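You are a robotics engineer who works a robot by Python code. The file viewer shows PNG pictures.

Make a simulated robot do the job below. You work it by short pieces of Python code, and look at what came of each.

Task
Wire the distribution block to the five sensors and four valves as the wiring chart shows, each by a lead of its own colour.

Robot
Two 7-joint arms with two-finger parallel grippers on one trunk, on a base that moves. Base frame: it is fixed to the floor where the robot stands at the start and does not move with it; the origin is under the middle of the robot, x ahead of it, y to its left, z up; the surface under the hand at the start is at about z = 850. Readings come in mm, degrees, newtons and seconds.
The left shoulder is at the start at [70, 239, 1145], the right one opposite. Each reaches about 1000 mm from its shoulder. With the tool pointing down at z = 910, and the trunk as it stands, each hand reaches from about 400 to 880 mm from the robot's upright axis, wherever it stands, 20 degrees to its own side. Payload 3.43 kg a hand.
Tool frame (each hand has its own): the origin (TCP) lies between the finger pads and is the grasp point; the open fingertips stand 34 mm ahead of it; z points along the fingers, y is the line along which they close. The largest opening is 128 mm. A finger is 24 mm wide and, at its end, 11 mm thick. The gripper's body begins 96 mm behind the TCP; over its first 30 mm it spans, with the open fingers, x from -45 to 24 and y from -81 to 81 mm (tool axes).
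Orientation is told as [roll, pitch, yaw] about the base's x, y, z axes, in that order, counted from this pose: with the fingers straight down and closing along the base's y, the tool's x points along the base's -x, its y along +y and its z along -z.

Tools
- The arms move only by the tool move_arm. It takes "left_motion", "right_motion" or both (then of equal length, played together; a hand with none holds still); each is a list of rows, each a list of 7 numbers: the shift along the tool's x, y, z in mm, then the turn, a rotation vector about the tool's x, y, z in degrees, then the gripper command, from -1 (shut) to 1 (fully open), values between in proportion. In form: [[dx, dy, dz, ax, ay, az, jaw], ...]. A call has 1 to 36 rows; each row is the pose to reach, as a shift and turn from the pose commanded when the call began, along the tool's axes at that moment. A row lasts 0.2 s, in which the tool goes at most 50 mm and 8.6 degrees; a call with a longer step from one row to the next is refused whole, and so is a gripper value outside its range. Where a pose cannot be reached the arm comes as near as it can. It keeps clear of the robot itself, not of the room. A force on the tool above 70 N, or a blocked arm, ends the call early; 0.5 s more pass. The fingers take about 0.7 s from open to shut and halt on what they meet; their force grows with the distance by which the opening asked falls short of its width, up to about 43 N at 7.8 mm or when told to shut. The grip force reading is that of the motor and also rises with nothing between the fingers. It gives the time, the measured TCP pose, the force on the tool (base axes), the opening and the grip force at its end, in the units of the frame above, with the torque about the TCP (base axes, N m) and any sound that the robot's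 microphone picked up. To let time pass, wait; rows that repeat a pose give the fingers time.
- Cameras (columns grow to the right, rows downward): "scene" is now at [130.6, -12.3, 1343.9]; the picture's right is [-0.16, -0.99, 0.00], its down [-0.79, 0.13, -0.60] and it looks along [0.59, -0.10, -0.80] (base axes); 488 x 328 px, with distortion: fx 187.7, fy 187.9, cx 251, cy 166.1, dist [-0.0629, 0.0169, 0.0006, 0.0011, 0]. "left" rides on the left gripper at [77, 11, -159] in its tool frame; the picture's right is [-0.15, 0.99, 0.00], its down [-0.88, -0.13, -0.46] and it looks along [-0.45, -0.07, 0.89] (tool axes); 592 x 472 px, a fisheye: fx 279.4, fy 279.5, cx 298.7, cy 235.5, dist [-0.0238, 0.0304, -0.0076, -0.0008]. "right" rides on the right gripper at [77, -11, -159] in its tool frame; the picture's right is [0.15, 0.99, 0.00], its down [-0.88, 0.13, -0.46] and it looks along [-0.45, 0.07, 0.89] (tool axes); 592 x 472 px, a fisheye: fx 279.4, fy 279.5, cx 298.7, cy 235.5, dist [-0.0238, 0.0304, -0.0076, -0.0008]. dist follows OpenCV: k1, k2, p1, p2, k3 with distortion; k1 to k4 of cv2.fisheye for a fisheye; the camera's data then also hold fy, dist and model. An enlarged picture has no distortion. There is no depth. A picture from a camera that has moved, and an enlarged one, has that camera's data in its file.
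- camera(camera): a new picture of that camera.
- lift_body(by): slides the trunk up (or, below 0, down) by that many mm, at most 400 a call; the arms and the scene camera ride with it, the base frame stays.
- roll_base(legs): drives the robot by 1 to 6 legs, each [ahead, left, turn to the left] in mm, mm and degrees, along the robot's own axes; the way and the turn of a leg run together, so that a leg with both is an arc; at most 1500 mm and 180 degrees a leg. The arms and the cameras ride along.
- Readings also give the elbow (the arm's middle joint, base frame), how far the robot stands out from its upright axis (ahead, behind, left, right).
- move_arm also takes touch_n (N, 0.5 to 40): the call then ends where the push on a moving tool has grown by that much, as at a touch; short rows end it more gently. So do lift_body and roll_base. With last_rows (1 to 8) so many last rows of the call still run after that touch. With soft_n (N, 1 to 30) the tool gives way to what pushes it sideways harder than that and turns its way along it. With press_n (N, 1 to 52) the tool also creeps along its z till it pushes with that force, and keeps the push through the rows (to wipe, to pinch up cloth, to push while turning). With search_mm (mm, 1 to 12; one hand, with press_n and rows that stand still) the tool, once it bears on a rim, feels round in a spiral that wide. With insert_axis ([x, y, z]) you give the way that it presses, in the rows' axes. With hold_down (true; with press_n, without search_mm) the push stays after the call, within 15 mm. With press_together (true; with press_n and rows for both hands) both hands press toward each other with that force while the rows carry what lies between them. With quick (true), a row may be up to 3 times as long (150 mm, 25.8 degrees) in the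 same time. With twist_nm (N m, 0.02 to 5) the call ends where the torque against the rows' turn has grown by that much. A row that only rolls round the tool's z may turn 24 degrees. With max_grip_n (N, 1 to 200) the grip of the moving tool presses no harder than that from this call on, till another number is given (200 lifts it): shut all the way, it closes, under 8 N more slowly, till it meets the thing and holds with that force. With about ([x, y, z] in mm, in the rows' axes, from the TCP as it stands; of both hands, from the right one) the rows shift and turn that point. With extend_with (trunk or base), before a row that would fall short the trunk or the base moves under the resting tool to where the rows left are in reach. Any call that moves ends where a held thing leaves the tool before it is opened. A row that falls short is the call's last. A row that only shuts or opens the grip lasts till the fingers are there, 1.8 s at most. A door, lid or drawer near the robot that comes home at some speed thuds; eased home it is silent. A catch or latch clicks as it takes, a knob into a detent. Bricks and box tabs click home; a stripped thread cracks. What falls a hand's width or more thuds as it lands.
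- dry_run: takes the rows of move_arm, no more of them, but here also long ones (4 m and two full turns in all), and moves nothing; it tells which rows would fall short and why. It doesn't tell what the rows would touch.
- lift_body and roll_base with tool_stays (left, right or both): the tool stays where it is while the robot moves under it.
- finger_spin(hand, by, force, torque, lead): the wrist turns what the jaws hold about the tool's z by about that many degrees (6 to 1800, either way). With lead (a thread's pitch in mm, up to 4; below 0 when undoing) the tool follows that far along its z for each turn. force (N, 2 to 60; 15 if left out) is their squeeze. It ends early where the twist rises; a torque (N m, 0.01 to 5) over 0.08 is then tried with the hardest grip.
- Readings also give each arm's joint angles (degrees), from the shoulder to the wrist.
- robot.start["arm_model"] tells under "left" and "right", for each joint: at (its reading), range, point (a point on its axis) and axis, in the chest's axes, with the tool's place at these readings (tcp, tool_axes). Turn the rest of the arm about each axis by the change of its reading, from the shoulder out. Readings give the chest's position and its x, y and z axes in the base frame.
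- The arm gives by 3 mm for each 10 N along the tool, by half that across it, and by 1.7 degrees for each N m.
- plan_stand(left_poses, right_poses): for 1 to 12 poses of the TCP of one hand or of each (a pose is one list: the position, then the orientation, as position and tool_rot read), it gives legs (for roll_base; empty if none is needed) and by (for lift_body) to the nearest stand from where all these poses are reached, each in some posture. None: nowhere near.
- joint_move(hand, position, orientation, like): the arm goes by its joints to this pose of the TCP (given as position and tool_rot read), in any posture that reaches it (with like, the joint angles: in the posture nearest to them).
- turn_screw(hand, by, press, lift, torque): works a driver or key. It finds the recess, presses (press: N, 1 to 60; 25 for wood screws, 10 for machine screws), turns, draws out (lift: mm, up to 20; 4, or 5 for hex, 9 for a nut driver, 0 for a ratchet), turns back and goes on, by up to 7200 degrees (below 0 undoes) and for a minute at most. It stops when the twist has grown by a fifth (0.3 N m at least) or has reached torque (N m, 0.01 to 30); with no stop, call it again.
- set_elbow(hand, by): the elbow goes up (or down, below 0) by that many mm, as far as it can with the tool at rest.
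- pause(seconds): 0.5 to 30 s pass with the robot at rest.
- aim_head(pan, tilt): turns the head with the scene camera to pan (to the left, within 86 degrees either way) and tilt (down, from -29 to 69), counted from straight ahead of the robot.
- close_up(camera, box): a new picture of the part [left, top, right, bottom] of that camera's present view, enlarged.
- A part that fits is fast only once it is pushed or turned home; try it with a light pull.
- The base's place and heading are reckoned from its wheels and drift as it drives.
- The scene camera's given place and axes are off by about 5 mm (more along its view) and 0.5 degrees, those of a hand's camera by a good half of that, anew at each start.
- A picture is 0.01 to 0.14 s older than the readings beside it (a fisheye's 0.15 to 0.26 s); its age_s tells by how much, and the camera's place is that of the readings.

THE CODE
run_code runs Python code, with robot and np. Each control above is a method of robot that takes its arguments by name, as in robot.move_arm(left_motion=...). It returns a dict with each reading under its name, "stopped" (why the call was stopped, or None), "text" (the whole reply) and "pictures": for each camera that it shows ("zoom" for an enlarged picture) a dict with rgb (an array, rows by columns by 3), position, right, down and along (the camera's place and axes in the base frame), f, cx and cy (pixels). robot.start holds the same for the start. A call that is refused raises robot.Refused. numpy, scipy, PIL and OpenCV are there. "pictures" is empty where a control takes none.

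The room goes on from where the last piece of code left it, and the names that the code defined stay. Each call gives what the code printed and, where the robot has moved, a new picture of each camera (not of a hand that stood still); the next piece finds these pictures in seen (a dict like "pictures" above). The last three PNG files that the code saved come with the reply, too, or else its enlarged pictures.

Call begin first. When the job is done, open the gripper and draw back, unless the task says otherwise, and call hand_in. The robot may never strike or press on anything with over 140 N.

Request:
begin()

```text
The code runs in /workdir/runs/start0.
time: 0.0
left_position: [473.1, 220.7, 1125.4]
left_tool_rot: [0.1, 0.1, 0.0]
left_force: [-0.2, 0.4, -1.2]
left_wrist_torque: [-0.02, 0.0, 0.01]
left_width: 128.0
left_gripper_force: 0.0
left_joint angles: [98.6, 43.3, -62.9, 118.3, -67.3, 115.1, -98.3]
left_elbow: [392.1, 511.0, 1208.8]
right_position: [466.4, -236.4, 1115.3]
right_tool_rot: [0.1, -0.1, 0.0]
right_force: [0.3, 0.6, -0.9]
right_wrist_torque: [0.0, 0.0, -0.01]
right_width: 127.8
right_gripper_force: 0.2
right_joint angles: [96.9, 46.1, -61.8, 120.7, -67.4, 115.1, -99.1]
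right_elbow: [382.6, -529.2, 1198.0]
trunk travel left (down, up): [-625.0, 315.0]
robot x, y, heading: [0.9, 1.1, -0.1]
stands out: [519.0, 299.0, 593.0, 610.0]
chest position: [4.6, -0.2, 1144.7]
chest axes: [[1.0, 0.0, -0.0039], [0.0, 1.0, 0.0001], [0.0039, -0.0001, 1.0]]
head pan, tilt: [-9.2, 52.9]
at 0 s; pictures: scene, right, left
```

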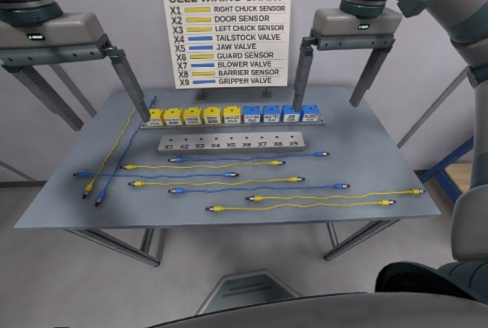

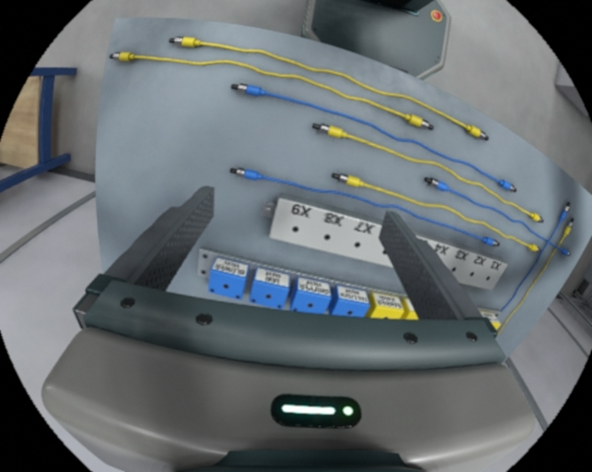

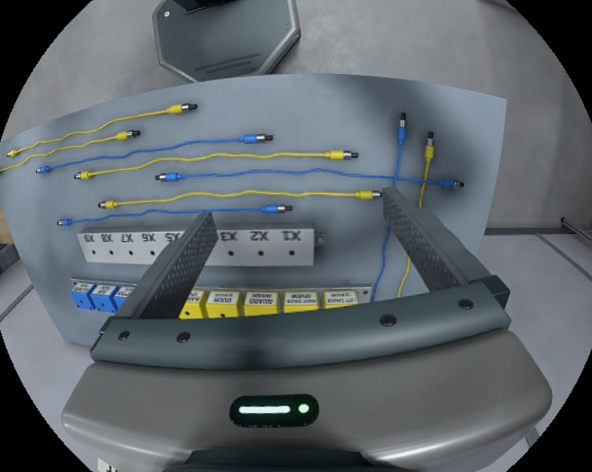

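```python
print(robot.start.keys())
for k,v in robot.start['pictures'].items():
    print(k,{a:b for a,b in v.items() if a!='rgb'})
print(robot.start['arm_model'])
r=robot.close_up(camera='scene',box=[160,0,310,100])
r=robot.close_up(camera='scene',box=[130,90,240,165])
r=robot.close_up(camera='scene',box=[225,90,335,165])
print(r['text'])
print({a:b for a,b in r['pictures']['zoom'].items() if a!='rgb'}, r['pictures']['zoom']['rgb'].shape)
```

```text
dict_keys(['stopped', 'text', 'time', 'left_position', 'left_tool_rot', 'left_force', 'left_wrist_torque', 'left_width', 'left_gripper_force', 'left_joint angles', 'left_elbow', 'right_position', 'right_tool_rot', 'right_force', 'right_wrist_torque', 'right_width', 'right_gripper_force', 'right_joint angles', 'right_elbow', 'trunk travel left (down, up)', 'robot x, y, heading', 'stands out', 'chest position', 'chest axes', 'head pan, tilt', 'pictures', 'arm_model'])
scene {'position': array([ 130.6,  -12.3, 1343.9]), 'right': array([-1.594e-01, -9.872e-01,  5.000e-04]), 'down': array([-0.7895,  0.1271, -0.6005]), 'along': array([ 0.5927, -0.0961, -0.7996]), 'f': 187.7, 'cx': 251.0, 'cy': 166.1, 'fy': 187.9, 'dist': array([-0.0629,  0.0169,  0.0006,  0.0011,  0.    ]), 'model': 'radial', 'age_s': 0.034}
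right {'position': array([ 387.9, -249.4, 1275.3]), 'right': array([-0.1469,  0.9892,  0.0019]), 'down': array([0.8806, 0.13  , 0.4559]), 'along': array([ 0.4507,  0.0687, -0.89  ]), 'f': 279.4, 'cx': 298.7, 'cy': 235.5, 'fy': 279.5, 'dist': array([-0.0238,  0.0304, -0.0076, -0.0008]), 'model': 'fisheye', 'age_s': 0.167}
left {'position': array([ 397.6,  231. , 1283.6]), 'right': array([1.457e-01, 9.893e-01, 4.000e-04]), 'down': array([ 0.8803, -0.1299,  0.4561]), 'along': array([ 0.4514, -0.0661, -0.8899]), 'f': 279.4, 'cx': 298.7, 'cy': 235.5, 'fy': 279.5, 'dist': array([-0.0238,  0.0304, -0.0076, -0.0008]), 'model': 'fisheye', 'age_s': 0.224}
{'left': {'at': [98.58, 43.29, -62.93, 118.33, -67.26, 115.11, -98.31], 'range': [[-66.0, 170.0], [-23.0, 147.0], [-147.0, 147.0], [2.0, 144.0], [-164.0, 164.0], [-115.0, 115.0], [-172.0, 172.0]], 'point': [[65.6, 163.4, 0.6], [65.6, 239.5, 0.6], [158.0, 327.7, 14.9], [391.1, 512.2, 66.0], [433.9, 425.3, 123.4], [463.3, 220.3, 220.8], [463.7, 220.3, 165.8]], 'axis': [[0.0, -1.0, 0.0001], [-0.1531, 0.0001, 0.9882], [-0.7193, -0.6858, -0.1114], [0.4447, -0.3312, -0.8322], [-0.1285, 0.8959, -0.4253], [0.9894, 0.145, 0.0064], [-0.0065, 0.0001, 1.0]], 'slides': [False, False, False, False, False, False, False], 'tcp': [464.9, 220.2, -15.2], 'tool_axes': [[-1.0, -0.0005, -0.0065], [-0.0005, 1.0, -0.0001], [0.0065, -0.0001, -1.0]]}, 'right': {'at': [96.9, 46.06, -61.75, 120.67, -67.4, 115.11, -99.05], 'range': [[-66.0, 170.0], [-23.0, 147.0], [-147.0, 147.0], [2.0, 144.0], [-164.0, 164.0], [-115.0, 115.0], [-172.0, 172.0]], 'point': [[65.6, -163.2, 0.6], [65.6, -239.3, 0.6], [154.1, -331.9, 11.7], [379.2, -527.9, 55.4], [423.1, -441.7, 113.0], [455.0, -237.3, 210.9], [455.4, -237.1, 155.9]], 'axis': [[0.0, -1.0, 0.0001], [0.1239, -0.0001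, -0.9923], [0.6886, -0.72, 0.0861], [-0.4474, -0.3284, 0.8319], [0.1396, 0.8931, 0.4276], [-0.9875, 0.1576, -0.0068], [0.0073, 0.0025, -1.0]], 'slides': [False, False, False, False, False, False, False], 'tcp': [456.7, -236.7, -25.1], 'tool_axes': [[-1.0, 0.0003, -0.0073], [0.0003, 1.0, 0.0025], [0.0073, 0.0025, -1.0]]}}
4.27 times; it has an f, cx and cy of its own
{'position': array([ 130.6,  -12.3, 1343.9]), 'right': array([-1.594e-01, -9.872e-01,  5.000e-04]), 'down': array([-0.7895,  0.1271, -0.6005]), 'along': array([ 0.5927, -0.0961, -0.7996]), 'f': 802.1, 'cx': 117.2, 'cy': 331.9, 'age_s': 0.034} (327, 488, 3)
at 0 s; pictures: 002_zoom.png, 003_zoom.png, 004_zoom.png
```

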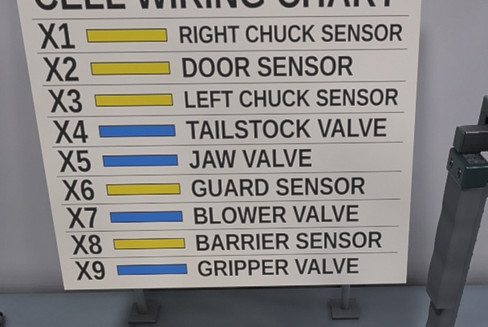

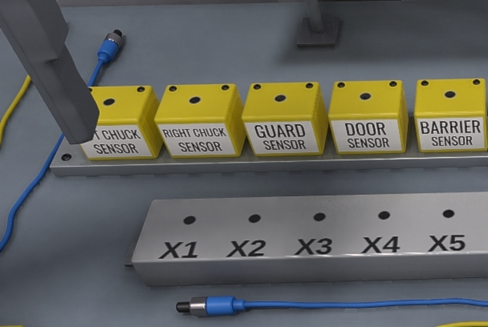

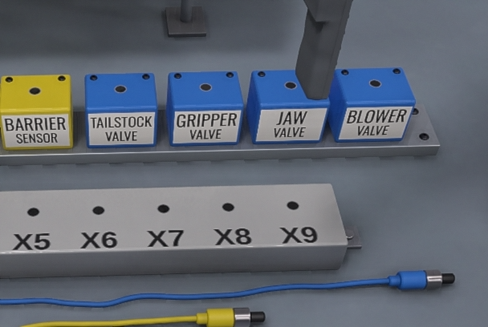

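```python
r=robot.aim_head(pan=0,tilt=35)
print(r['text'])
r=robot.camera(camera='scene')
r=robot.close_up(camera='left',box=[230,120,380,240])
r=robot.close_up(camera='left',box=[360,100,480,200])
r=robot.close_up(camera='right',box=[210,160,370,290])
```

```text
time: 1.2
left_position: [473.4, 220.8, 1125.6]
left_tool_rot: [0.1, 0.1, 0.0]
left_force: [0.2, 0.2, 0.8]
left_wrist_torque: [-0.02, -0.04, 0.0]
left_width: 128.0
left_gripper_force: 0.1
left_joint angles: [98.6, 43.3, -62.9, 118.2, -67.2, 115.2, -98.4]
left_elbow: [392.1, 511.0, 1208.8]
right_position: [466.6, -236.3, 1115.4]
right_tool_rot: [0.1, 0.0, 0.0]
right_force: [1.0, -0.1, 0.4]
right_wrist_torque: [-0.03, 0.0, -0.01]
right_width: 127.8
right_gripper_force: 0.0
right_joint angles: [96.9, 46.0, -61.8, 120.6, -67.4, 115.1, -99.1]
right_elbow: [382.6, -529.2, 1198.0]
trunk travel left (down, up): [-625.0, 315.0]
robot x, y, heading: [0.9, 1.1, -0.1]
stands out: [519.0, 299.0, 593.0, 609.0]
chest position: [4.6, -0.2, 1144.7]
chest axes: [[1.0, 0.0, -0.0039], [0.0, 1.0, 0.0001], [0.0039, -0.0001, 1.0]]
head pan, tilt: [0.0, 34.9]
at 1 s; pictures: scene, 007_zoom.png, 008_zoom.png, 009_zoom.png
```

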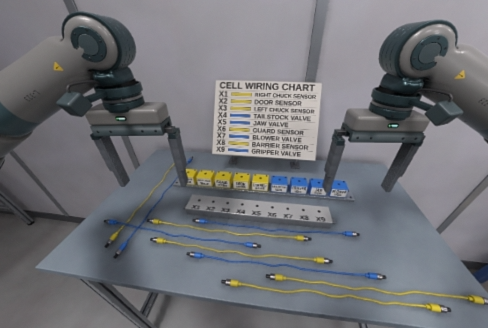

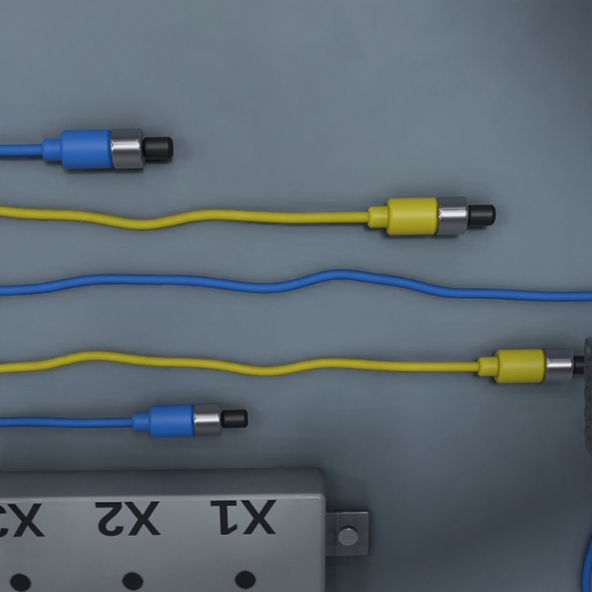

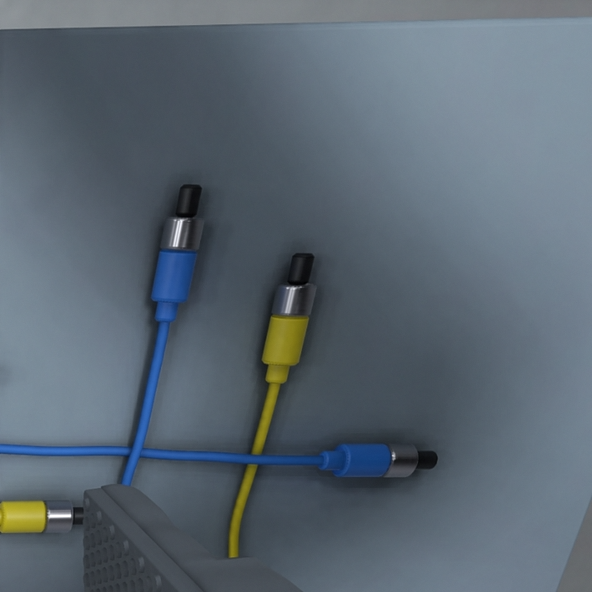

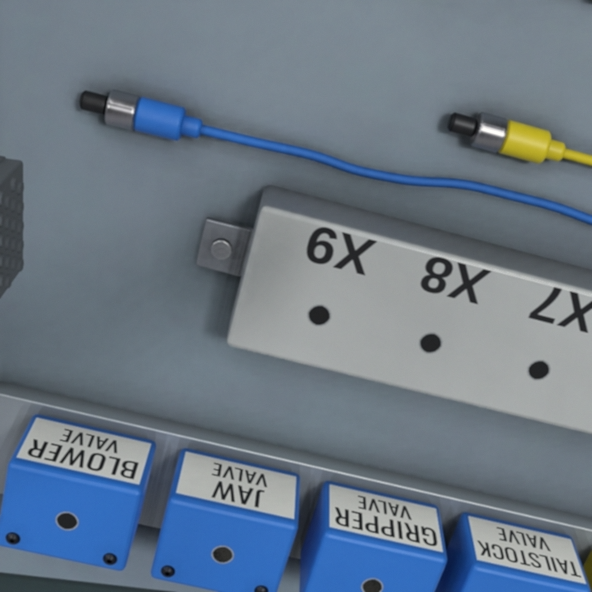

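```python
import cv2, time
from PIL import Image
from scipy.spatial.transform import Rotation as Rot
np.set_printoptions(precision=2,suppress=True,linewidth=160)
R0=np.diag([-1.,1,-1])
def rpy2R(r): return Rot.from_euler('xyz',r,degrees=True).as_matrix()@R0
def R2rpy(R): return Rot.from_matrix(R@R0.T).as_euler('xyz',degrees=True)
def unit(v): v=np.array(v,float); return v/np.linalg.norm(v)
def camR(p):
    M=np.stack([p['right'],p['down'],p['along']],1).astype(float)
    U,S,Vt=np.linalg.svd(M); return U@Vt
def proj(p,X):
    X=np.asarray(X,float); sh=X.shape[:-1]
    Xc=(X.reshape(-1,3)-p['position'])@camR(p)
    fx=p['f']; fy=p.get('fy',fx); m=p.get('model')
    if m=='fisheye':
        r=np.hypot(Xc[:,0],Xc[:,1])+1e-12; th=np.arctan2(r,Xc[:,2]); k=p['dist']
        td=th*(1+k[0]*th**2+k[1]*th**4+k[2]*th**6+k[3]*th**8)
        x=Xc[:,0]/r*td; y=Xc[:,1]/r*td
    else:
        x=Xc[:,0]/Xc[:,2]; y=Xc[:,1]/Xc[:,2]
        if m=='radial':
            k1,k2,p1,p2,k3=p['dist']; r2=x*x+y*y; s=1+k1*r2+k2*r2**2+k3*r2**3
            x,y=x*s+2*p1*x*y+p2*(r2+2*x*x), y*s+p1*(r2+2*y*y)+2*p2*x*y
        x=np.where(Xc[:,2]>0,x,1e4)
    return np.stack([fx*x+p['cx'],fy*y+p['cy']],1).reshape(sh+(2,))
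def ray(p,uv):
    fx=p['f']; fy=p.get('fy',fx); m=p.get('model')
    x=(uv[0]-p['cx'])/fx; y=(uv[1]-p['cy'])/fy
    if m=='fisheye':
        td=np.hypot(x,y)+1e-12; th=td; k=p['dist']
        for i in range(30): th=td/(1+k[0]*th**2+k[1]*th**4+k[2]*th**6+k[3]*th**8)
        d=np.array([np.sin(th)*x/td,np.sin(th)*y/td,np.cos(th)])
    elif m=='radial':
        q=cv2.undistortPoints(np.array([[[x,y]]],float),np.eye(3),np.array(p['dist'],float))[0,0]; d=np.array([q[0],q[1],1])
    else: d=np.array([x,y,1.])
    return unit(camR(p)@d)
def onz(p,uv,z):
    d=ray(p,uv); return p['position']+d*(z-p['position'][2])/d[2]
def tri(obs):
    A=np.zeros((3,3));b=np.zeros(3)
    for p,uv in obs:
        d=ray(p,uv);M=np.eye(3)-np.outer(d,d);A+=M;b+=M@p['position']
    X=np.linalg.solve(A,b)
    return X,[float(np.linalg.norm(np.cross(X-p['position'],ray(p,uv)))) for p,uv in obs]
def ortho(p,z,xr,yr,s=1.0,grid=50,name=None):
    xs=np.arange(xr[1],xr[0],-1/s); ys=np.arange(yr[1],yr[0],-1/s)
    Y,X=np.meshgrid(ys,xs); P=np.stack([X,Y,np.full_like(X,z)],-1)
    uv=proj(p,P).astype(np.float32)
    im=cv2.remap(np.ascontiguousarray(p['rgb']),uv[...,0],uv[...,1],cv2.INTER_CUBIC)
    if grid:
        ov=im.copy()
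        for x in np.arange(np.ceil(xr[0]/grid)*grid,xr[1],grid):
            r=int(round((xr[1]-x)*s)); cv2.line(ov,(0,r),(im.shape[1],r),(255,255,255),1); 
        for y in np.arange(np.ceil(yr[0]/grid)*grid,yr[1],grid):
            c=int(round((yr[1]-y)*s)); cv2.line(ov,(c,0),(c,im.shape[0]),(255,255,255),1)
        im=cv2.addWeighted(ov,.25,im,.75,0)
        for x in np.arange(np.ceil(xr[0]/grid)*grid,xr[1],grid):
            r=int(round((xr[1]-x)*s)); cv2.putText(im,'%d'%x,(2,r-2),0,.4,(255,60,60),1)
        for y in np.arange(np.ceil(yr[0]/grid)*grid,yr[1],grid):
            c=int(round((yr[1]-y)*s)); cv2.putText(im,'%d'%y,(c+2,12),0,.4,(255,60,60),1)
    if name: Image.fromarray(im).save(name)
    return im
S0=robot.start['pictures']
print('X9',tri([(S0['left'],(83,251)),(S0['right'],(295,229))]))
print('X1',tri([(S0['left'],(294,253)),(S0['right'],(492,283))]))
ortho(S0['left'],857,(250,800),(-450,550),1.2,name='a.png')
ortho(S0['right'],857,(250,800),(-550,450),1.2,name='b.png')
ortho(S0['scene'],857,(200,900),(-600,600),1.0,name='c.png')
print({a:b for a,b in r['pictures']['zoom'].items() if a!='rgb'})
```

```text
X9 (array([ 561.66, -227.98,  908.5 ]), [2.0169074137007263, 2.0169074137006007])
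X1 (array([625.71, 190.19, 899.44]), [2.820363939493901, 2.820363939494006])
{'position': array([ 388.3, -249.3, 1275.5]), 'right': array([-0.15,  0.99,  0.  ]), 'down': array([0.88, 0.13, 0.46]), 'along': array([ 0.45,  0.07, -0.89]), 'f': 975.3, 'cx': 329.9, 'cy': 336.3, 'age_s': 0.171}
at 1 s; pictures: a.png, b.png, c.png
```

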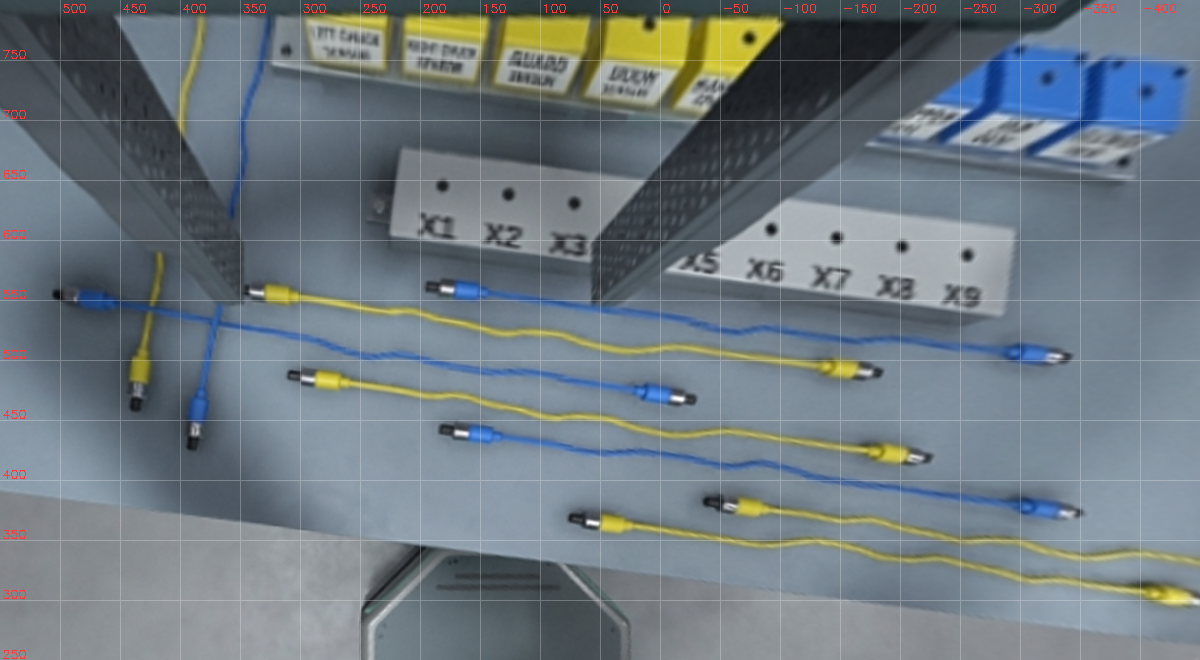

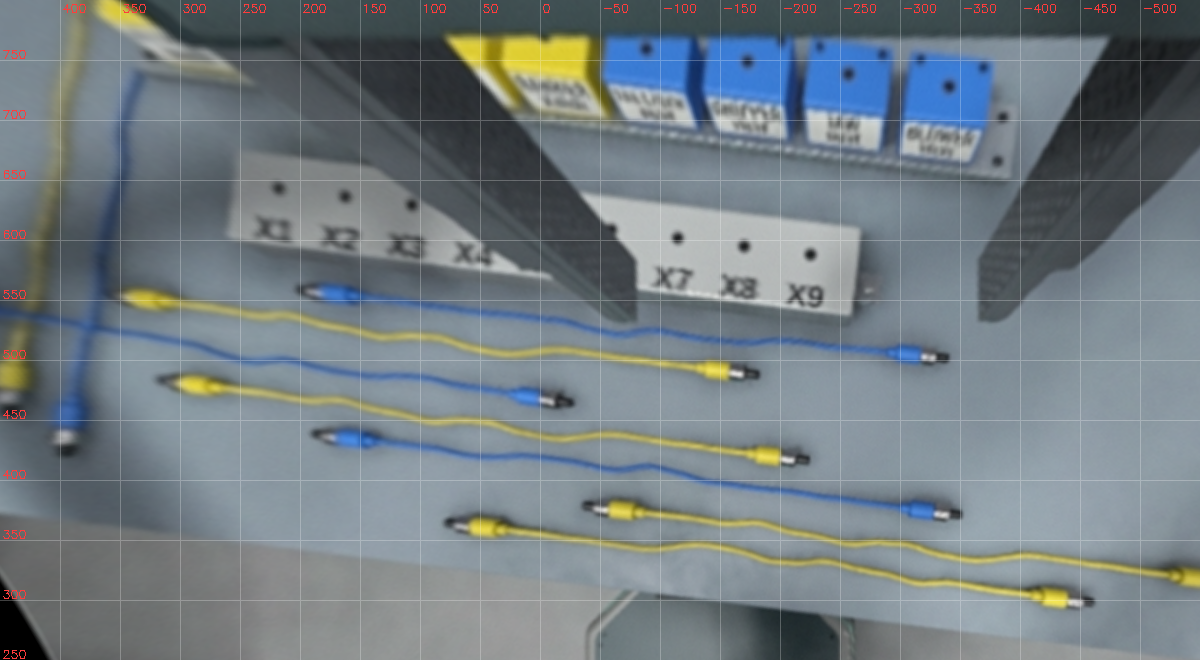

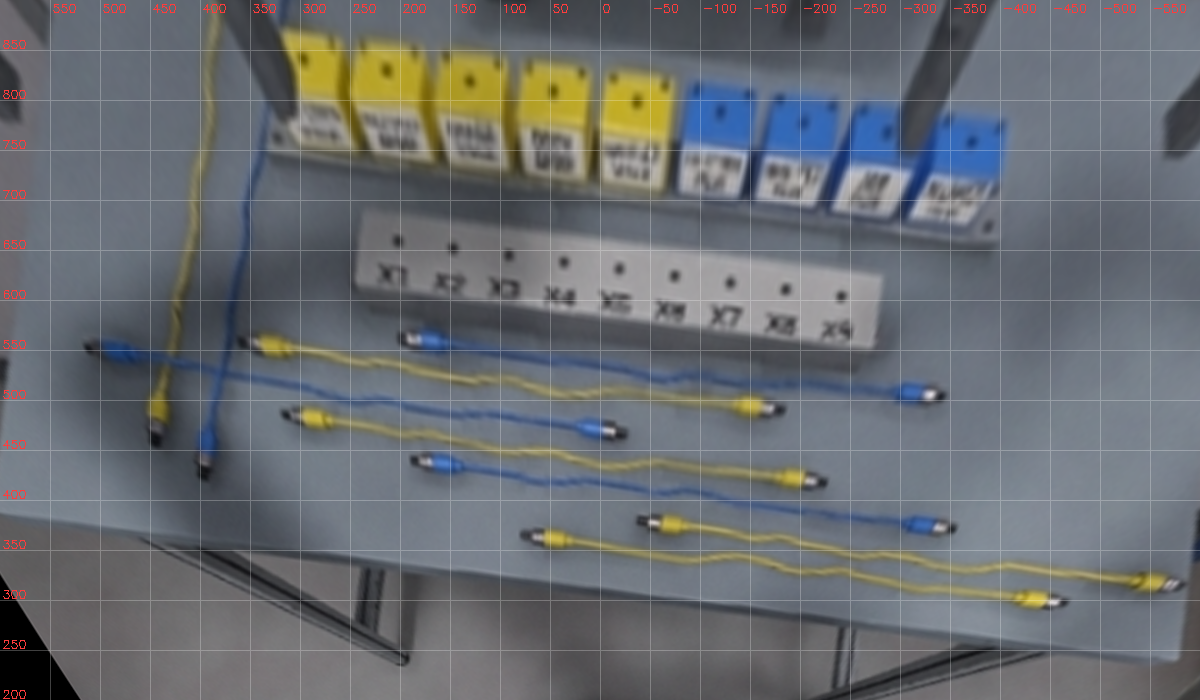

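```python
from scipy.optimize import least_squares
AM=robot.start['arm_model']
ST={'r':robot.pause(seconds=0.5)}
def upd(r): ST['r']=r; return r
def pose(h):
    r=ST['r']; return np.array(r[h+'_position'],float), rpy2R(r[h+'_tool_rot'])
def joints(h): return np.array(ST['r'][h+'_joint angles'],float)
def chest():
    r=ST['r']; return np.array(r['chest position'],float), np.array(r['chest axes'],float).T
def rod(a,t):
    K=np.array([[0,-a[2],a[1]],[a[2],0,-a[0]],[-a[1],a[0],0]]); return np.eye(3)+np.sin(t)*K+(1-np.cos(t))*K@K
MD={h:dict(at=np.array(AM[h]['at']),pt=np.array(AM[h]['point']),ax=np.array([unit(a) for a in AM[h]['axis']]),tcp=np.array(AM[h]['tcp']),R=np.array(AM[h]['tool_axes']).T,rg=np.array(AM[h]['range'])) for h in AM}
def fk(h,q,ch=None,full=False):
    m=MD[h]; R=np.eye(3); t=np.zeros(3); pts=[]; axs=[]
    for i in range(7):
        pts.append(R@m['pt'][i]+t); axs.append(R@m['ax'][i])
        Ri=rod(m['ax'][i],np.radians(q[i]-m['at'][i])); ti=m['pt'][i]-Ri@m['pt'][i]
        t=R@ti+t; R=R@Ri
    c,C=ch if ch is not None else chest()
    p=C@(R@m['tcp']+t)+c; RR=C@R@m['R']
    if full: return p,RR,np.array(pts)@C.T+c,np.array(axs)@C.T
    return p,RR
def ik(h,p,R,q0,ch=None,it=80,w=0.0):
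    q=np.array(q0,float); rg=MD[h]['rg']; mid=rg.mean(1); half=(rg[:,1]-rg[:,0])/2
    for k in range(it):
        pp,RR,pts,axs=fk(h,q,ch,True)
        e=np.r_[(p-pp)/300,Rot.from_matrix(R@RR.T).as_rotvec()]
        J=np.vstack([np.cross(axs,pp-pts).T/300,axs.T])
        free=np.ones(7)
        for _ in range(3):
            Jf=J*free; Ji=Jf.T@np.linalg.inv(Jf@Jf.T+1e-3*np.eye(6))
            s=(q-mid)/half
            dq=Ji@e+(np.eye(7)-Ji@Jf)@(-w*s**5*free)
            bad=((q>=rg[:,1]-1e-6)&(dq>0))|((q<=rg[:,0]+1e-6)&(dq<0))
            if not bad.any(): break
            free[bad]=0
        n=np.abs(dq).max()
        if n>0.3: dq*=0.3/n
        q=np.clip(q+np.degrees(dq),rg[:,0],rg[:,1])
        if n<2e-4: break
    pp,RR=fk(h,q,ch)
    return q,np.linalg.norm(p-pp),np.degrees(np.linalg.norm(Rot.from_matrix(R@RR.T).as_rotvec()))
for h in ('left','right'):
    p,R=fk(h,joints(h)); print(h,p,R2rpy(R),pose(h)[0])
def pickR(az,th=45):
    u=np.array([np.cos(np.radians(az)),np.sin(np.radians(az)),0]); dn=np.array([0,0,-1.]); t=np.radians(th)
    z=dn*np.cos(t)+u*np.sin(t); x=u*np.cos(t)-dn*np.sin(t); return np.stack([x,np.cross(z,x),z],1)
def insR(az,th=45):
    w=np.array([np.cos(np.radians(az)),np.sin(np.radians(az)),0]); dn=np.array([0,0,-1.]); t=np.radians(th)
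    z=dn*np.sin(t)+w*np.cos(t); x=dn*np.cos(t)-w*np.sin(t); return np.stack([x,np.cross(z,x),z],1)
print(R2rpy(pickR(90)),R2rpy(insR(0)))
rng=np.random.default_rng(0)
def sols(h,p,R,n=12,ch=None):
    rg=MD[h]['rg']; out=[]
    for i in range(n):
        q0=joints(h) if i==0 else rg[:,0]+rng.random(7)*(rg[:,1]-rg[:,0])
        q,ep,er=ik(h,np.array(p,float),R,q0,ch,it=120,w=0.2)
        if ep<2 and er<1:
            if all(np.abs(q-o).max()>15 for o in out): out.append(q)
    return out
def margin(h,q):
    rg=MD[h]['rg']; return np.minimum(q-rg[:,0],rg[:,1]-q).min()
for h in ('left','right'):
  for nm,p,R in [('pickL',(555,150,885),pickR(82)),('pickR',(505,-290,885),pickR(-98)),('insX5',(590,-20,940),insR(-7.5)),('insD5',(730,-30,960),insR(-7.5))]:
    for q in sols(h,p,R,8): print(h,nm,q.round(),'m',margin(h,q).round(),'elbow',fk(h,q,None,True)[2][3].round())
```

```text
left [ 469.67  220.43 1128.24] [ 0.   -0.08  0.03] [ 473.4  220.8 1125.6]
right [ 461.45 -236.53 1117.67] [ 0.15 -0.14  0.03] [ 466.6 -236.3 1115.4]
[  0.  45. -90.] [  0. -45.   0.]
left pickL [ 107.    5. -127.  102.  -86.   97.  171.] m 1.0 elbow [ 486.  255. 1251.]
left pickR [ 75.   0. -86.  90. -95.  49. -13.] m 23.0 elbow [ 486.  211. 1040.]
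left insX5 [ 102.   14. -109.  123. -134.   82.  -69.] m 21.0 elbow [ 486.  314. 1222.]
left insX5 [  93.   16. -100.  123.   43.  -90.  103.] m 21.0 elbow [ 490.  329. 1163.]
left insX5 [  30.  -16.  -30.  123.  -18. -115.   13.] m 0.0 elbow [300. 103. 809.]
left insD5 [  99.   14. -105.   99. -130.   70.  -91.] m 34.0 elbow [ 490.  313. 1203.]
right pickL [  72.   19.  -82.  105. -108.   52.    3.] m 39.0 elbow [ 468. -346. 1022.]
right pickL [ 40.  -2. -36. 105.  51. -94. 160.] m 12.0 elbow [ 363. -209.  832.]
right insX5 [ 107.   12. -115.  123. -127.   87.  -55.] m 21.0 elbow [ 482. -297. 1255.]
right insX5 [  99.   14. -106.  123.   50.  -95.  119.] m 20.0 elbow [ 489. -316. 1202.]
right insD5 [ 102.   15. -109.  100. -128.   77.  -78.] m 36.0 elbow [ 485. -323. 1221.]
right insD5 [ 92.  17. -96. 100.  46. -86.  94.] m 29.0 elbow [ 489. -336. 1158.]
right insD5 [  44.  -14.  -22.  100.  161.  106. -157.] m 3.0 elbow [ 379. -125.  869.]
right insD5 [ 78.  16. -76. 100.  35. -97.  81.] m 18.0 elbow [ 482. -330. 1064.]
at 2 s; pictures: scene
```

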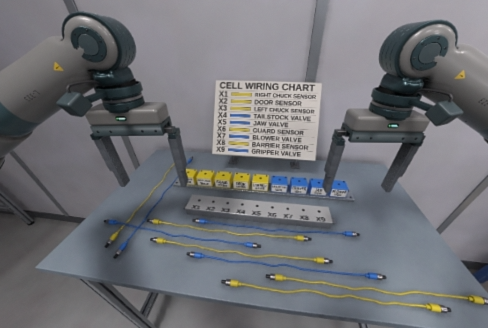

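```python
JAW={'left':1.0,'right':1.0}
def jawv(mm): return float(np.clip(mm/64.-1,-1,1))
def mkrows(h,wps,step=35,rstep=7,jaw=None,start=None,ease=True):
    p0,Rr0=start if start is not None else pose(h)
    rows=[]; pa,Ra=p0,Rr0
    if jaw is None: jaw=JAW[h]
    for wp in wps:
        pb=np.array(wp[0],float); Rb=wp[1] if wp[1] is not None else Ra
        rv=Rot.from_matrix(Ra.T@Rb).as_rotvec()
        n=int(max(1,np.ceil(np.linalg.norm(pb-pa)/step),np.ceil(np.degrees(np.linalg.norm(rv))/rstep)))
        for i in range(1,n+1):
            s=i/n; rows.append((pa+(pb-pa)*s,Ra@Rot.from_rotvec(rv*s).as_matrix()))
        pa,Ra=pb,Rb
    return rows
def rel(rows,p0,Rr0,jaw):
    return [[float(v) for v in np.r_[Rr0.T@(p-p0),np.degrees(Rot.from_matrix(Rr0.T@R).as_rotvec()),jaw]] for p,R in rows]
def brief(h):
    r=ST['r']
    print(h,'p',np.array(r[h+'_position']),'rpy',np.array(r[h+'_tool_rot']),'F',np.array(r[h+'_force']),'w',r[h+'_width'],'g',r[h+'_gripper_force'],'q',np.array(r[h+'_joint angles']).round(),'chz',r['chest position'][2],'stop:',r['stopped'])
def extra(r):
    keys=('time','left_','right_','trunk travel','robot x','stands out','chest ','head pan')
    t=[l for l in r['text'].split('\n') if l.strip() and not l.startswith(keys)]
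    if t: print('  >>',' | '.join(t))
def go(h,wps,step=35,rstep=7,jaw=None,quiet=False,**kw):
    if jaw is not None: JAW[h]=jaw
    rows=mkrows(h,wps,step,rstep)
    while rows:
        k=36 if len(rows)<=36 else 30
        part,rows=rows[:k],rows[k:]
        p0,Rr0=pose(h)
        r=upd(robot.move_arm(**{h+'_motion':rel(part,p0,Rr0,JAW[h])},**kw))
        extra(r)
        if r['stopped']: break
    if not quiet: brief(h)
    return r
def dry(h,wps,step=35,rstep=7):
    rows=mkrows(h,wps,1e4,60); p0,Rr0=pose(h)
    r=robot.dry_run(**{h+'_motion':rel(rows,p0,Rr0,JAW[h])}); print(r['text']); return r
def snap(c): return robot.camera(camera=c)['pictures'][c]
def zoom(c,box): return robot.close_up(camera=c,box=[int(round(b)) for b in box])['pictures']['zoom']
CAL={'left':[],'right':[]}
def calshot(h):
    p=snap(h); CAL[h].append((pose(h),p)); return p
t=time.time()
r=go('right',[((520,-200,1080),rpy2R((0,10,-7.5)))])
print(r['text'])
calshot('right')
r=go('left',[((560,170,1080),rpy2R((0,10,-7.5)))])
calshot('left')
print(time.time()-t)
```

```text
>> right joints allow a turn about the tool's z of: [300.0, -70.0]
right p [ 517.9 -201.  1081.6] rpy [-0.3 10.  -7.5] F [0.2 0.3 0.5] w 127.8 g 0.1 q [ 101.   41.  -78.  107.  -66.  108. -101.] chz 1145.3 stop: None
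time: 3.6
left_position: [473.4, 221.0, 1125.5]
left_tool_rot: [0.1, 0.1, 0.0]
left_force: [0.9, 0.2, 0.0]
left_wrist_torque: [-0.03, 0.01, -0.02]
left_width: 128.0
left_gripper_force: 0.1
left_joint angles: [98.5, 43.3, -63.0, 118.4, -67.3, 115.1, -98.3]
left_elbow: [394.5, 513.0, 1211.9]
right_position: [517.9, -201.0, 1081.6]
right_tool_rot: [-0.3, 10.0, -7.5]
right_force: [0.2, 0.3, 0.5]
right_wrist_torque: [0.03, 0.0, -0.02]
right_width: 127.8
right_gripper_force: 0.1
right_joint angles: [100.9, 40.6, -77.9, 106.8, -66.2, 107.9, -100.6]
right_elbow: [406.9, -492.6, 1218.5]
right joints allow a turn about the tool's z of: [300.0, -70.0]
trunk travel left (down, up): [-625.0, 315.0]
robot x, y, heading: [0.9, 1.1, -0.1]
stands out: [614.0, 299.0, 594.0, 570.0]
chest position: [3.3, 0.4, 1145.3]
chest axes: [[1.0, 0.0, -0.004], [0.0, 1.0, -0.0001], [0.004, 0.0001, 1.0]]
head pan, tilt: [0.0, 34.9]
  >> left joints allow a turn about the tool's z of: [50.0, -320.0]
left p [ 560.   167.7 1082.3] rpy [-0.1 10.1 -7.6] F [ 0.4  1.  -0.3] w 128.0 g 0.0 q [ 108.   34.  -90.   97.  -65.  103. -121.] chz 1143.7 stop: None
6.75449800491333
at 5 s; pictures: scene, right, left
```

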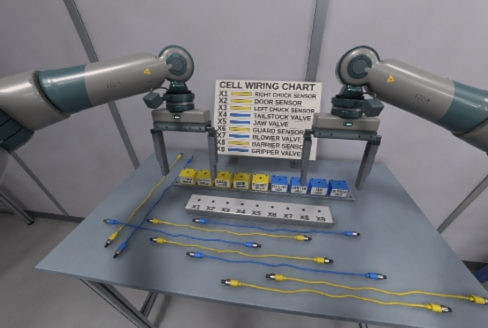

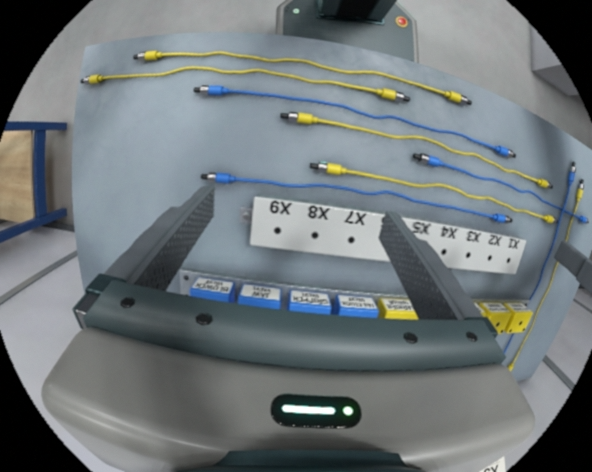

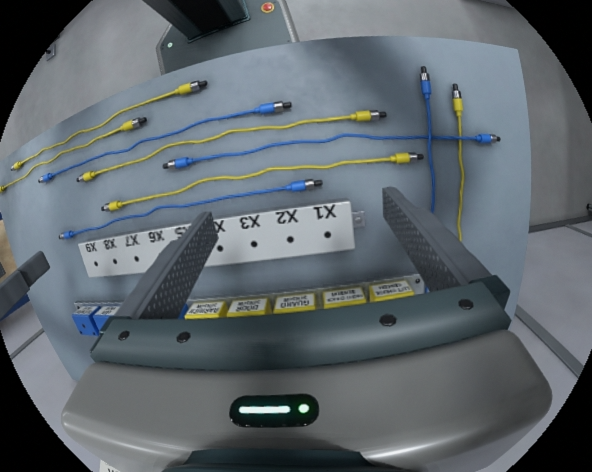

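```python
pr=CAL['right'][0][1]; pl=CAL['left'][0][1]
for n,a,b in [('X9',(277,230),(96,264)),('X8',(315,235),(115,261)),('X7',(351,239),(136,258)),('X4',(444,252),(220,248)),('X1',(508,260),(328,235))]:
    print(n,tri([(pr,a),(pl,b)]))
r=go('right',[((690,-200,1080),rpy2R((0,0,-7.5)))]); calshot('right')
r=go('left',[((730,170,1080),rpy2R((0,0,-7.5)))]); calshot('left')
```

```text
X9 (array([ 574.7 , -225.41,  883.4 ]), [0.48068373516598983, 0.4806837351659232])
X8 (array([ 580.84, -172.96,  884.22]), [0.9439459244240602, 0.9439459244242456])
X7 (array([ 586.42, -122.02,  885.31]), [0.6110042005699936, 0.6110042005702357])
X4 (array([607.14,  32.51, 887.76]), [0.17319725775028325, 0.1731972577506006])
X1 (array([627.18, 185.15, 888.42]), [1.3797044313930669, 1.3797044313930966])
  >> right joints allow a turn about the tool's z of: [310.0, -40.0]
right p [ 689.8 -199.4 1080.7] rpy [ 0.5  0.1 -7.5] F [ 0.   0.2 -0.1] w 127.8 g 0.1 q [ 105.   30.  -88.   78.  -79.  101. -124.] chz 1147.3 stop: None
  >> left joints allow a turn about the tool's z of: [20.0, -330.0]
left p [ 730.2  170.6 1080.4] rpy [ 0.  -0.1 -7.5] F [0.8 0.4 0. ] w 128.0 g 0.2 q [ 106.   23.  -92.   66.  -79.  100. -144.] chz 1143.5 stop: None
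at 9 s; pictures: scene, right, left
```

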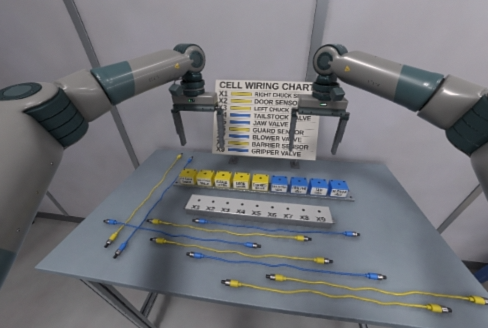

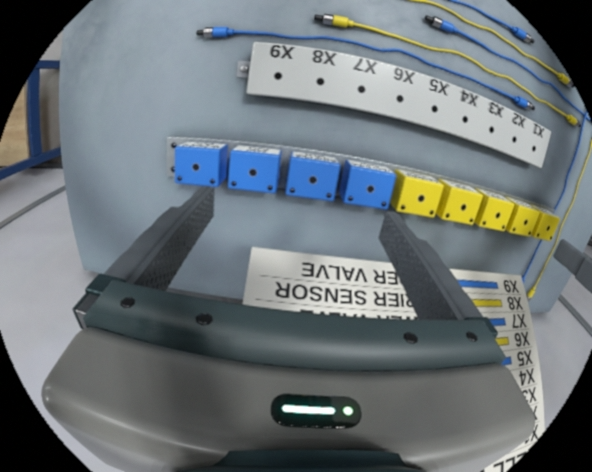

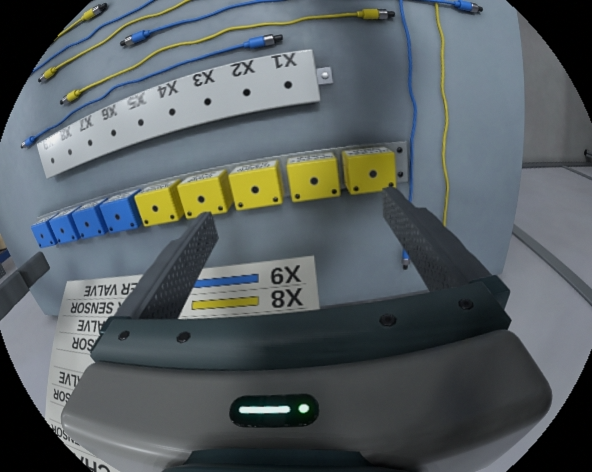

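```python
pr=CAL['right'][1][1]; pl=CAL['left'][1][1]
rr=[(547,228),(524,222),(497,215),(463,207),(421,198),(370,188),(312,179),(252,172),(195,166)]
ll=[(375,174),(313,181),(255,189),(201,199),(156,208),(117,216),(87,223),(63,229),(43,234)]
H={}
for i in range(9):
    X,e=tri([(pr,rr[i]),(pl,ll[i])]); H['D%d'%(i+1)]=X; print(i+1,X,e)
rr=[(534,148),(514,139),(491,130),(465,119),(434,109),(400,98),(361,89),(320,81),(278,75)]
ll=[(288,85),(246,92),(207,101),(172,112),(140,122),(113,133),(90,143),(70,152),(53,160)]
for i in range(9):
    X,e=tri([(pr,rr[i]),(pl,ll[i])]); H['X%d'%(i+1)]=X; print(i+1,X,e)
ps=seen['scene']
print('chart BR',tri([(pr,(251,247)),(ps,(315,161)),(pl,(68,281))]))
print('chart BL',tri([(pl,(315,256)),(ps,(215,154))]))
print('chart TL',tri([(pr,(522,275)),(ps,(215,154))]))
print('far blue',onz(pl,(406,262),860))
```

```text
1 [758.92 258.35 909.45] [2.3015722564961543, 2.3015722564963843]
2 [748.43 181.37 911.06] [1.6782435196583088, 1.6782435196582466]
3 [738.72 110.07 910.99] [1.2479634824847485, 1.2479634824847212]
4 [729.59  37.32 911.22] [1.3571642920482225, 1.3571642920481841]
5 [720.81 -34.62 909.39] [1.1830655526259437, 1.1830655526259704]
6 [ 710.41 -108.81  909.64] [0.7513646847789138, 0.7513646847789409]
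7 [ 701.55 -182.51  907.11] [0.2662765861645465, 0.26627658616434685]
8 [ 693.09 -256.67  904.08] [0.42081325237815415, 0.42081325237788747]
9 [ 683.41 -332.04  901.32] [0.6424649882214138, 0.6424649882213399]
1 [626.1  184.63 887.93] [2.9703634844460254, 2.9703634844459756]
2 [619.36 133.08 887.02] [2.080710257998762, 2.080710257998512]
3 [613.34  81.98 886.4 ] [1.1022300669755907, 1.1022300669756393]
4 [606.85  31.15 886.07] [2.148755149113509, 2.1487551491134234]
5 [600.2  -20.79 885.74] [0.995185575343192, 0.9951855753430714]
6 [593.65 -71.66 885.87] [1.9276842477873841, 1.9276842477875018]
7 [ 587.52 -123.45  883.99] [1.6832815269609316, 1.6832815269607797]
8 [ 580.68 -174.89  883.11] [1.5892375118712576, 1.5892375118713213]
9 [ 573.52 -226.41  881.6 ] [1.4282785145420438, 1.4282785145422348]
chart BR (array([ 770.28, -254.92,  955.68]), [0.8933996448445833, 0.9314529233946011, 0.14006185877006722])
chart BL (array([833.44, 157.77, 947.31]), [3.161647183199932, 3.161647183199801])
chart TL (array([808.82, 150.45, 968.85]), [4.3030263603452825, 4.30302636034529])
far blue [941.18 298.55 860.  ]
at 9 s; pictures: none, as the robot has not moved
```

```python
r=go('left',[((600,330,1100),rpy2R((0,-10,-7.5)))])
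for p,R in [((620,-200,1020),insR(-7.5,65)),((580,-120,1000),insR(-7.5,45)),((600,-60,1020),insR(25,55)),((620,-150,1040),pickR(82.5,30)),((600,-300,1050),insR(10,60))]:
    r=go('right',[(p,R)]); calshot('right')
    if r['stopped']: break
def sheet(ims,cols,name,sc=1.0):
    h=max(i.shape[0] for i in ims); w=max(i.shape[1] for i in ims); rows=(len(ims)+cols-1)//cols
    S=np.zeros((rows*h,cols*w,3),np.uint8)
    for k,i in enumerate(ims): S[(k//cols)*h:(k//cols)*h+i.shape[0],(k%cols)*w:(k%cols)*w+i.shape[1]]=i
    if sc!=1: S=cv2.resize(S,None,fx=sc,fy=sc,interpolation=cv2.INTER_AREA)
    Image.fromarray(S).save(name)
sheet([c[1]['rgb'] for c in CAL['right'][2:6]],2,'a.png')
```

```text
>> left joints allow a turn about the tool's z of: [30.0, -310.0]
left p [ 599.2  331.3 1096.6] rpy [  0.  -10.3  -7.5] F [-1.2 -1.  -0.2] w 128.0 g 0.1 q [ 112.   55.  -90.  104.  -80.   96. -137.] chz 1142.6 stop: None
  >> right joints allow a turn about the tool's z of: [280.0, -70.0]
right p [ 619.  -198.4 1019.5] rpy [  0.3 -25.2  -7.7] F [ 0.1 -0.5 -0.8] w 127.8 g 0.1 q [ 103.   42.  -92.  118. -104.   88.  -97.] chz 1146.1 stop: None
  >> right joints allow a turn about the tool's z of: [260.0, -130.0]
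right p [ 583.  -122.1  998.5] rpy [  0.1 -44.9  -7.6] F [ 0.2 -0.1 -0.1] w 127.8 g 0.1 q [ 100.   32.  -97.  134. -128.   98.  -71.] chz 1146.1 stop: None
  >> right joints allow a turn about the tool's z of: [300.0, -90.0]
right p [ 597.8  -58.6 1021.9] rpy [  0.  -34.9  25. ] F [-0.7 -1.1  0.2] w 127.8 g 0.2 q [ 102.   34.  -94.  124. -113.   73. -110.] chz 1148.8 stop: None
  >> right joints allow a turn about the tool's z of: [230.0, -140.0]
right p [ 620.2 -149.1 1038.5] rpy [  0.   30.  -97.6] F [-0.4  0.1  0.6] w 127.8 g 0.0 q [ 95.  46. -83. 102. -71.  73. -27.] chz 1151.1 stop: None
  >> right joints allow a turn about the tool's z of: [300.0, -40.0]
right p [ 601.1 -301.5 1052.6] rpy [ -0.4 -30.1  10.4] F [ 0.4 -1.2 -0.5] w 127.8 g 0.1 q [ 101.   61.  -86.  123. -102.   81. -128.] chz 1146.7 stop: None
at 25 s; pictures: scene, right, left, a.png
```

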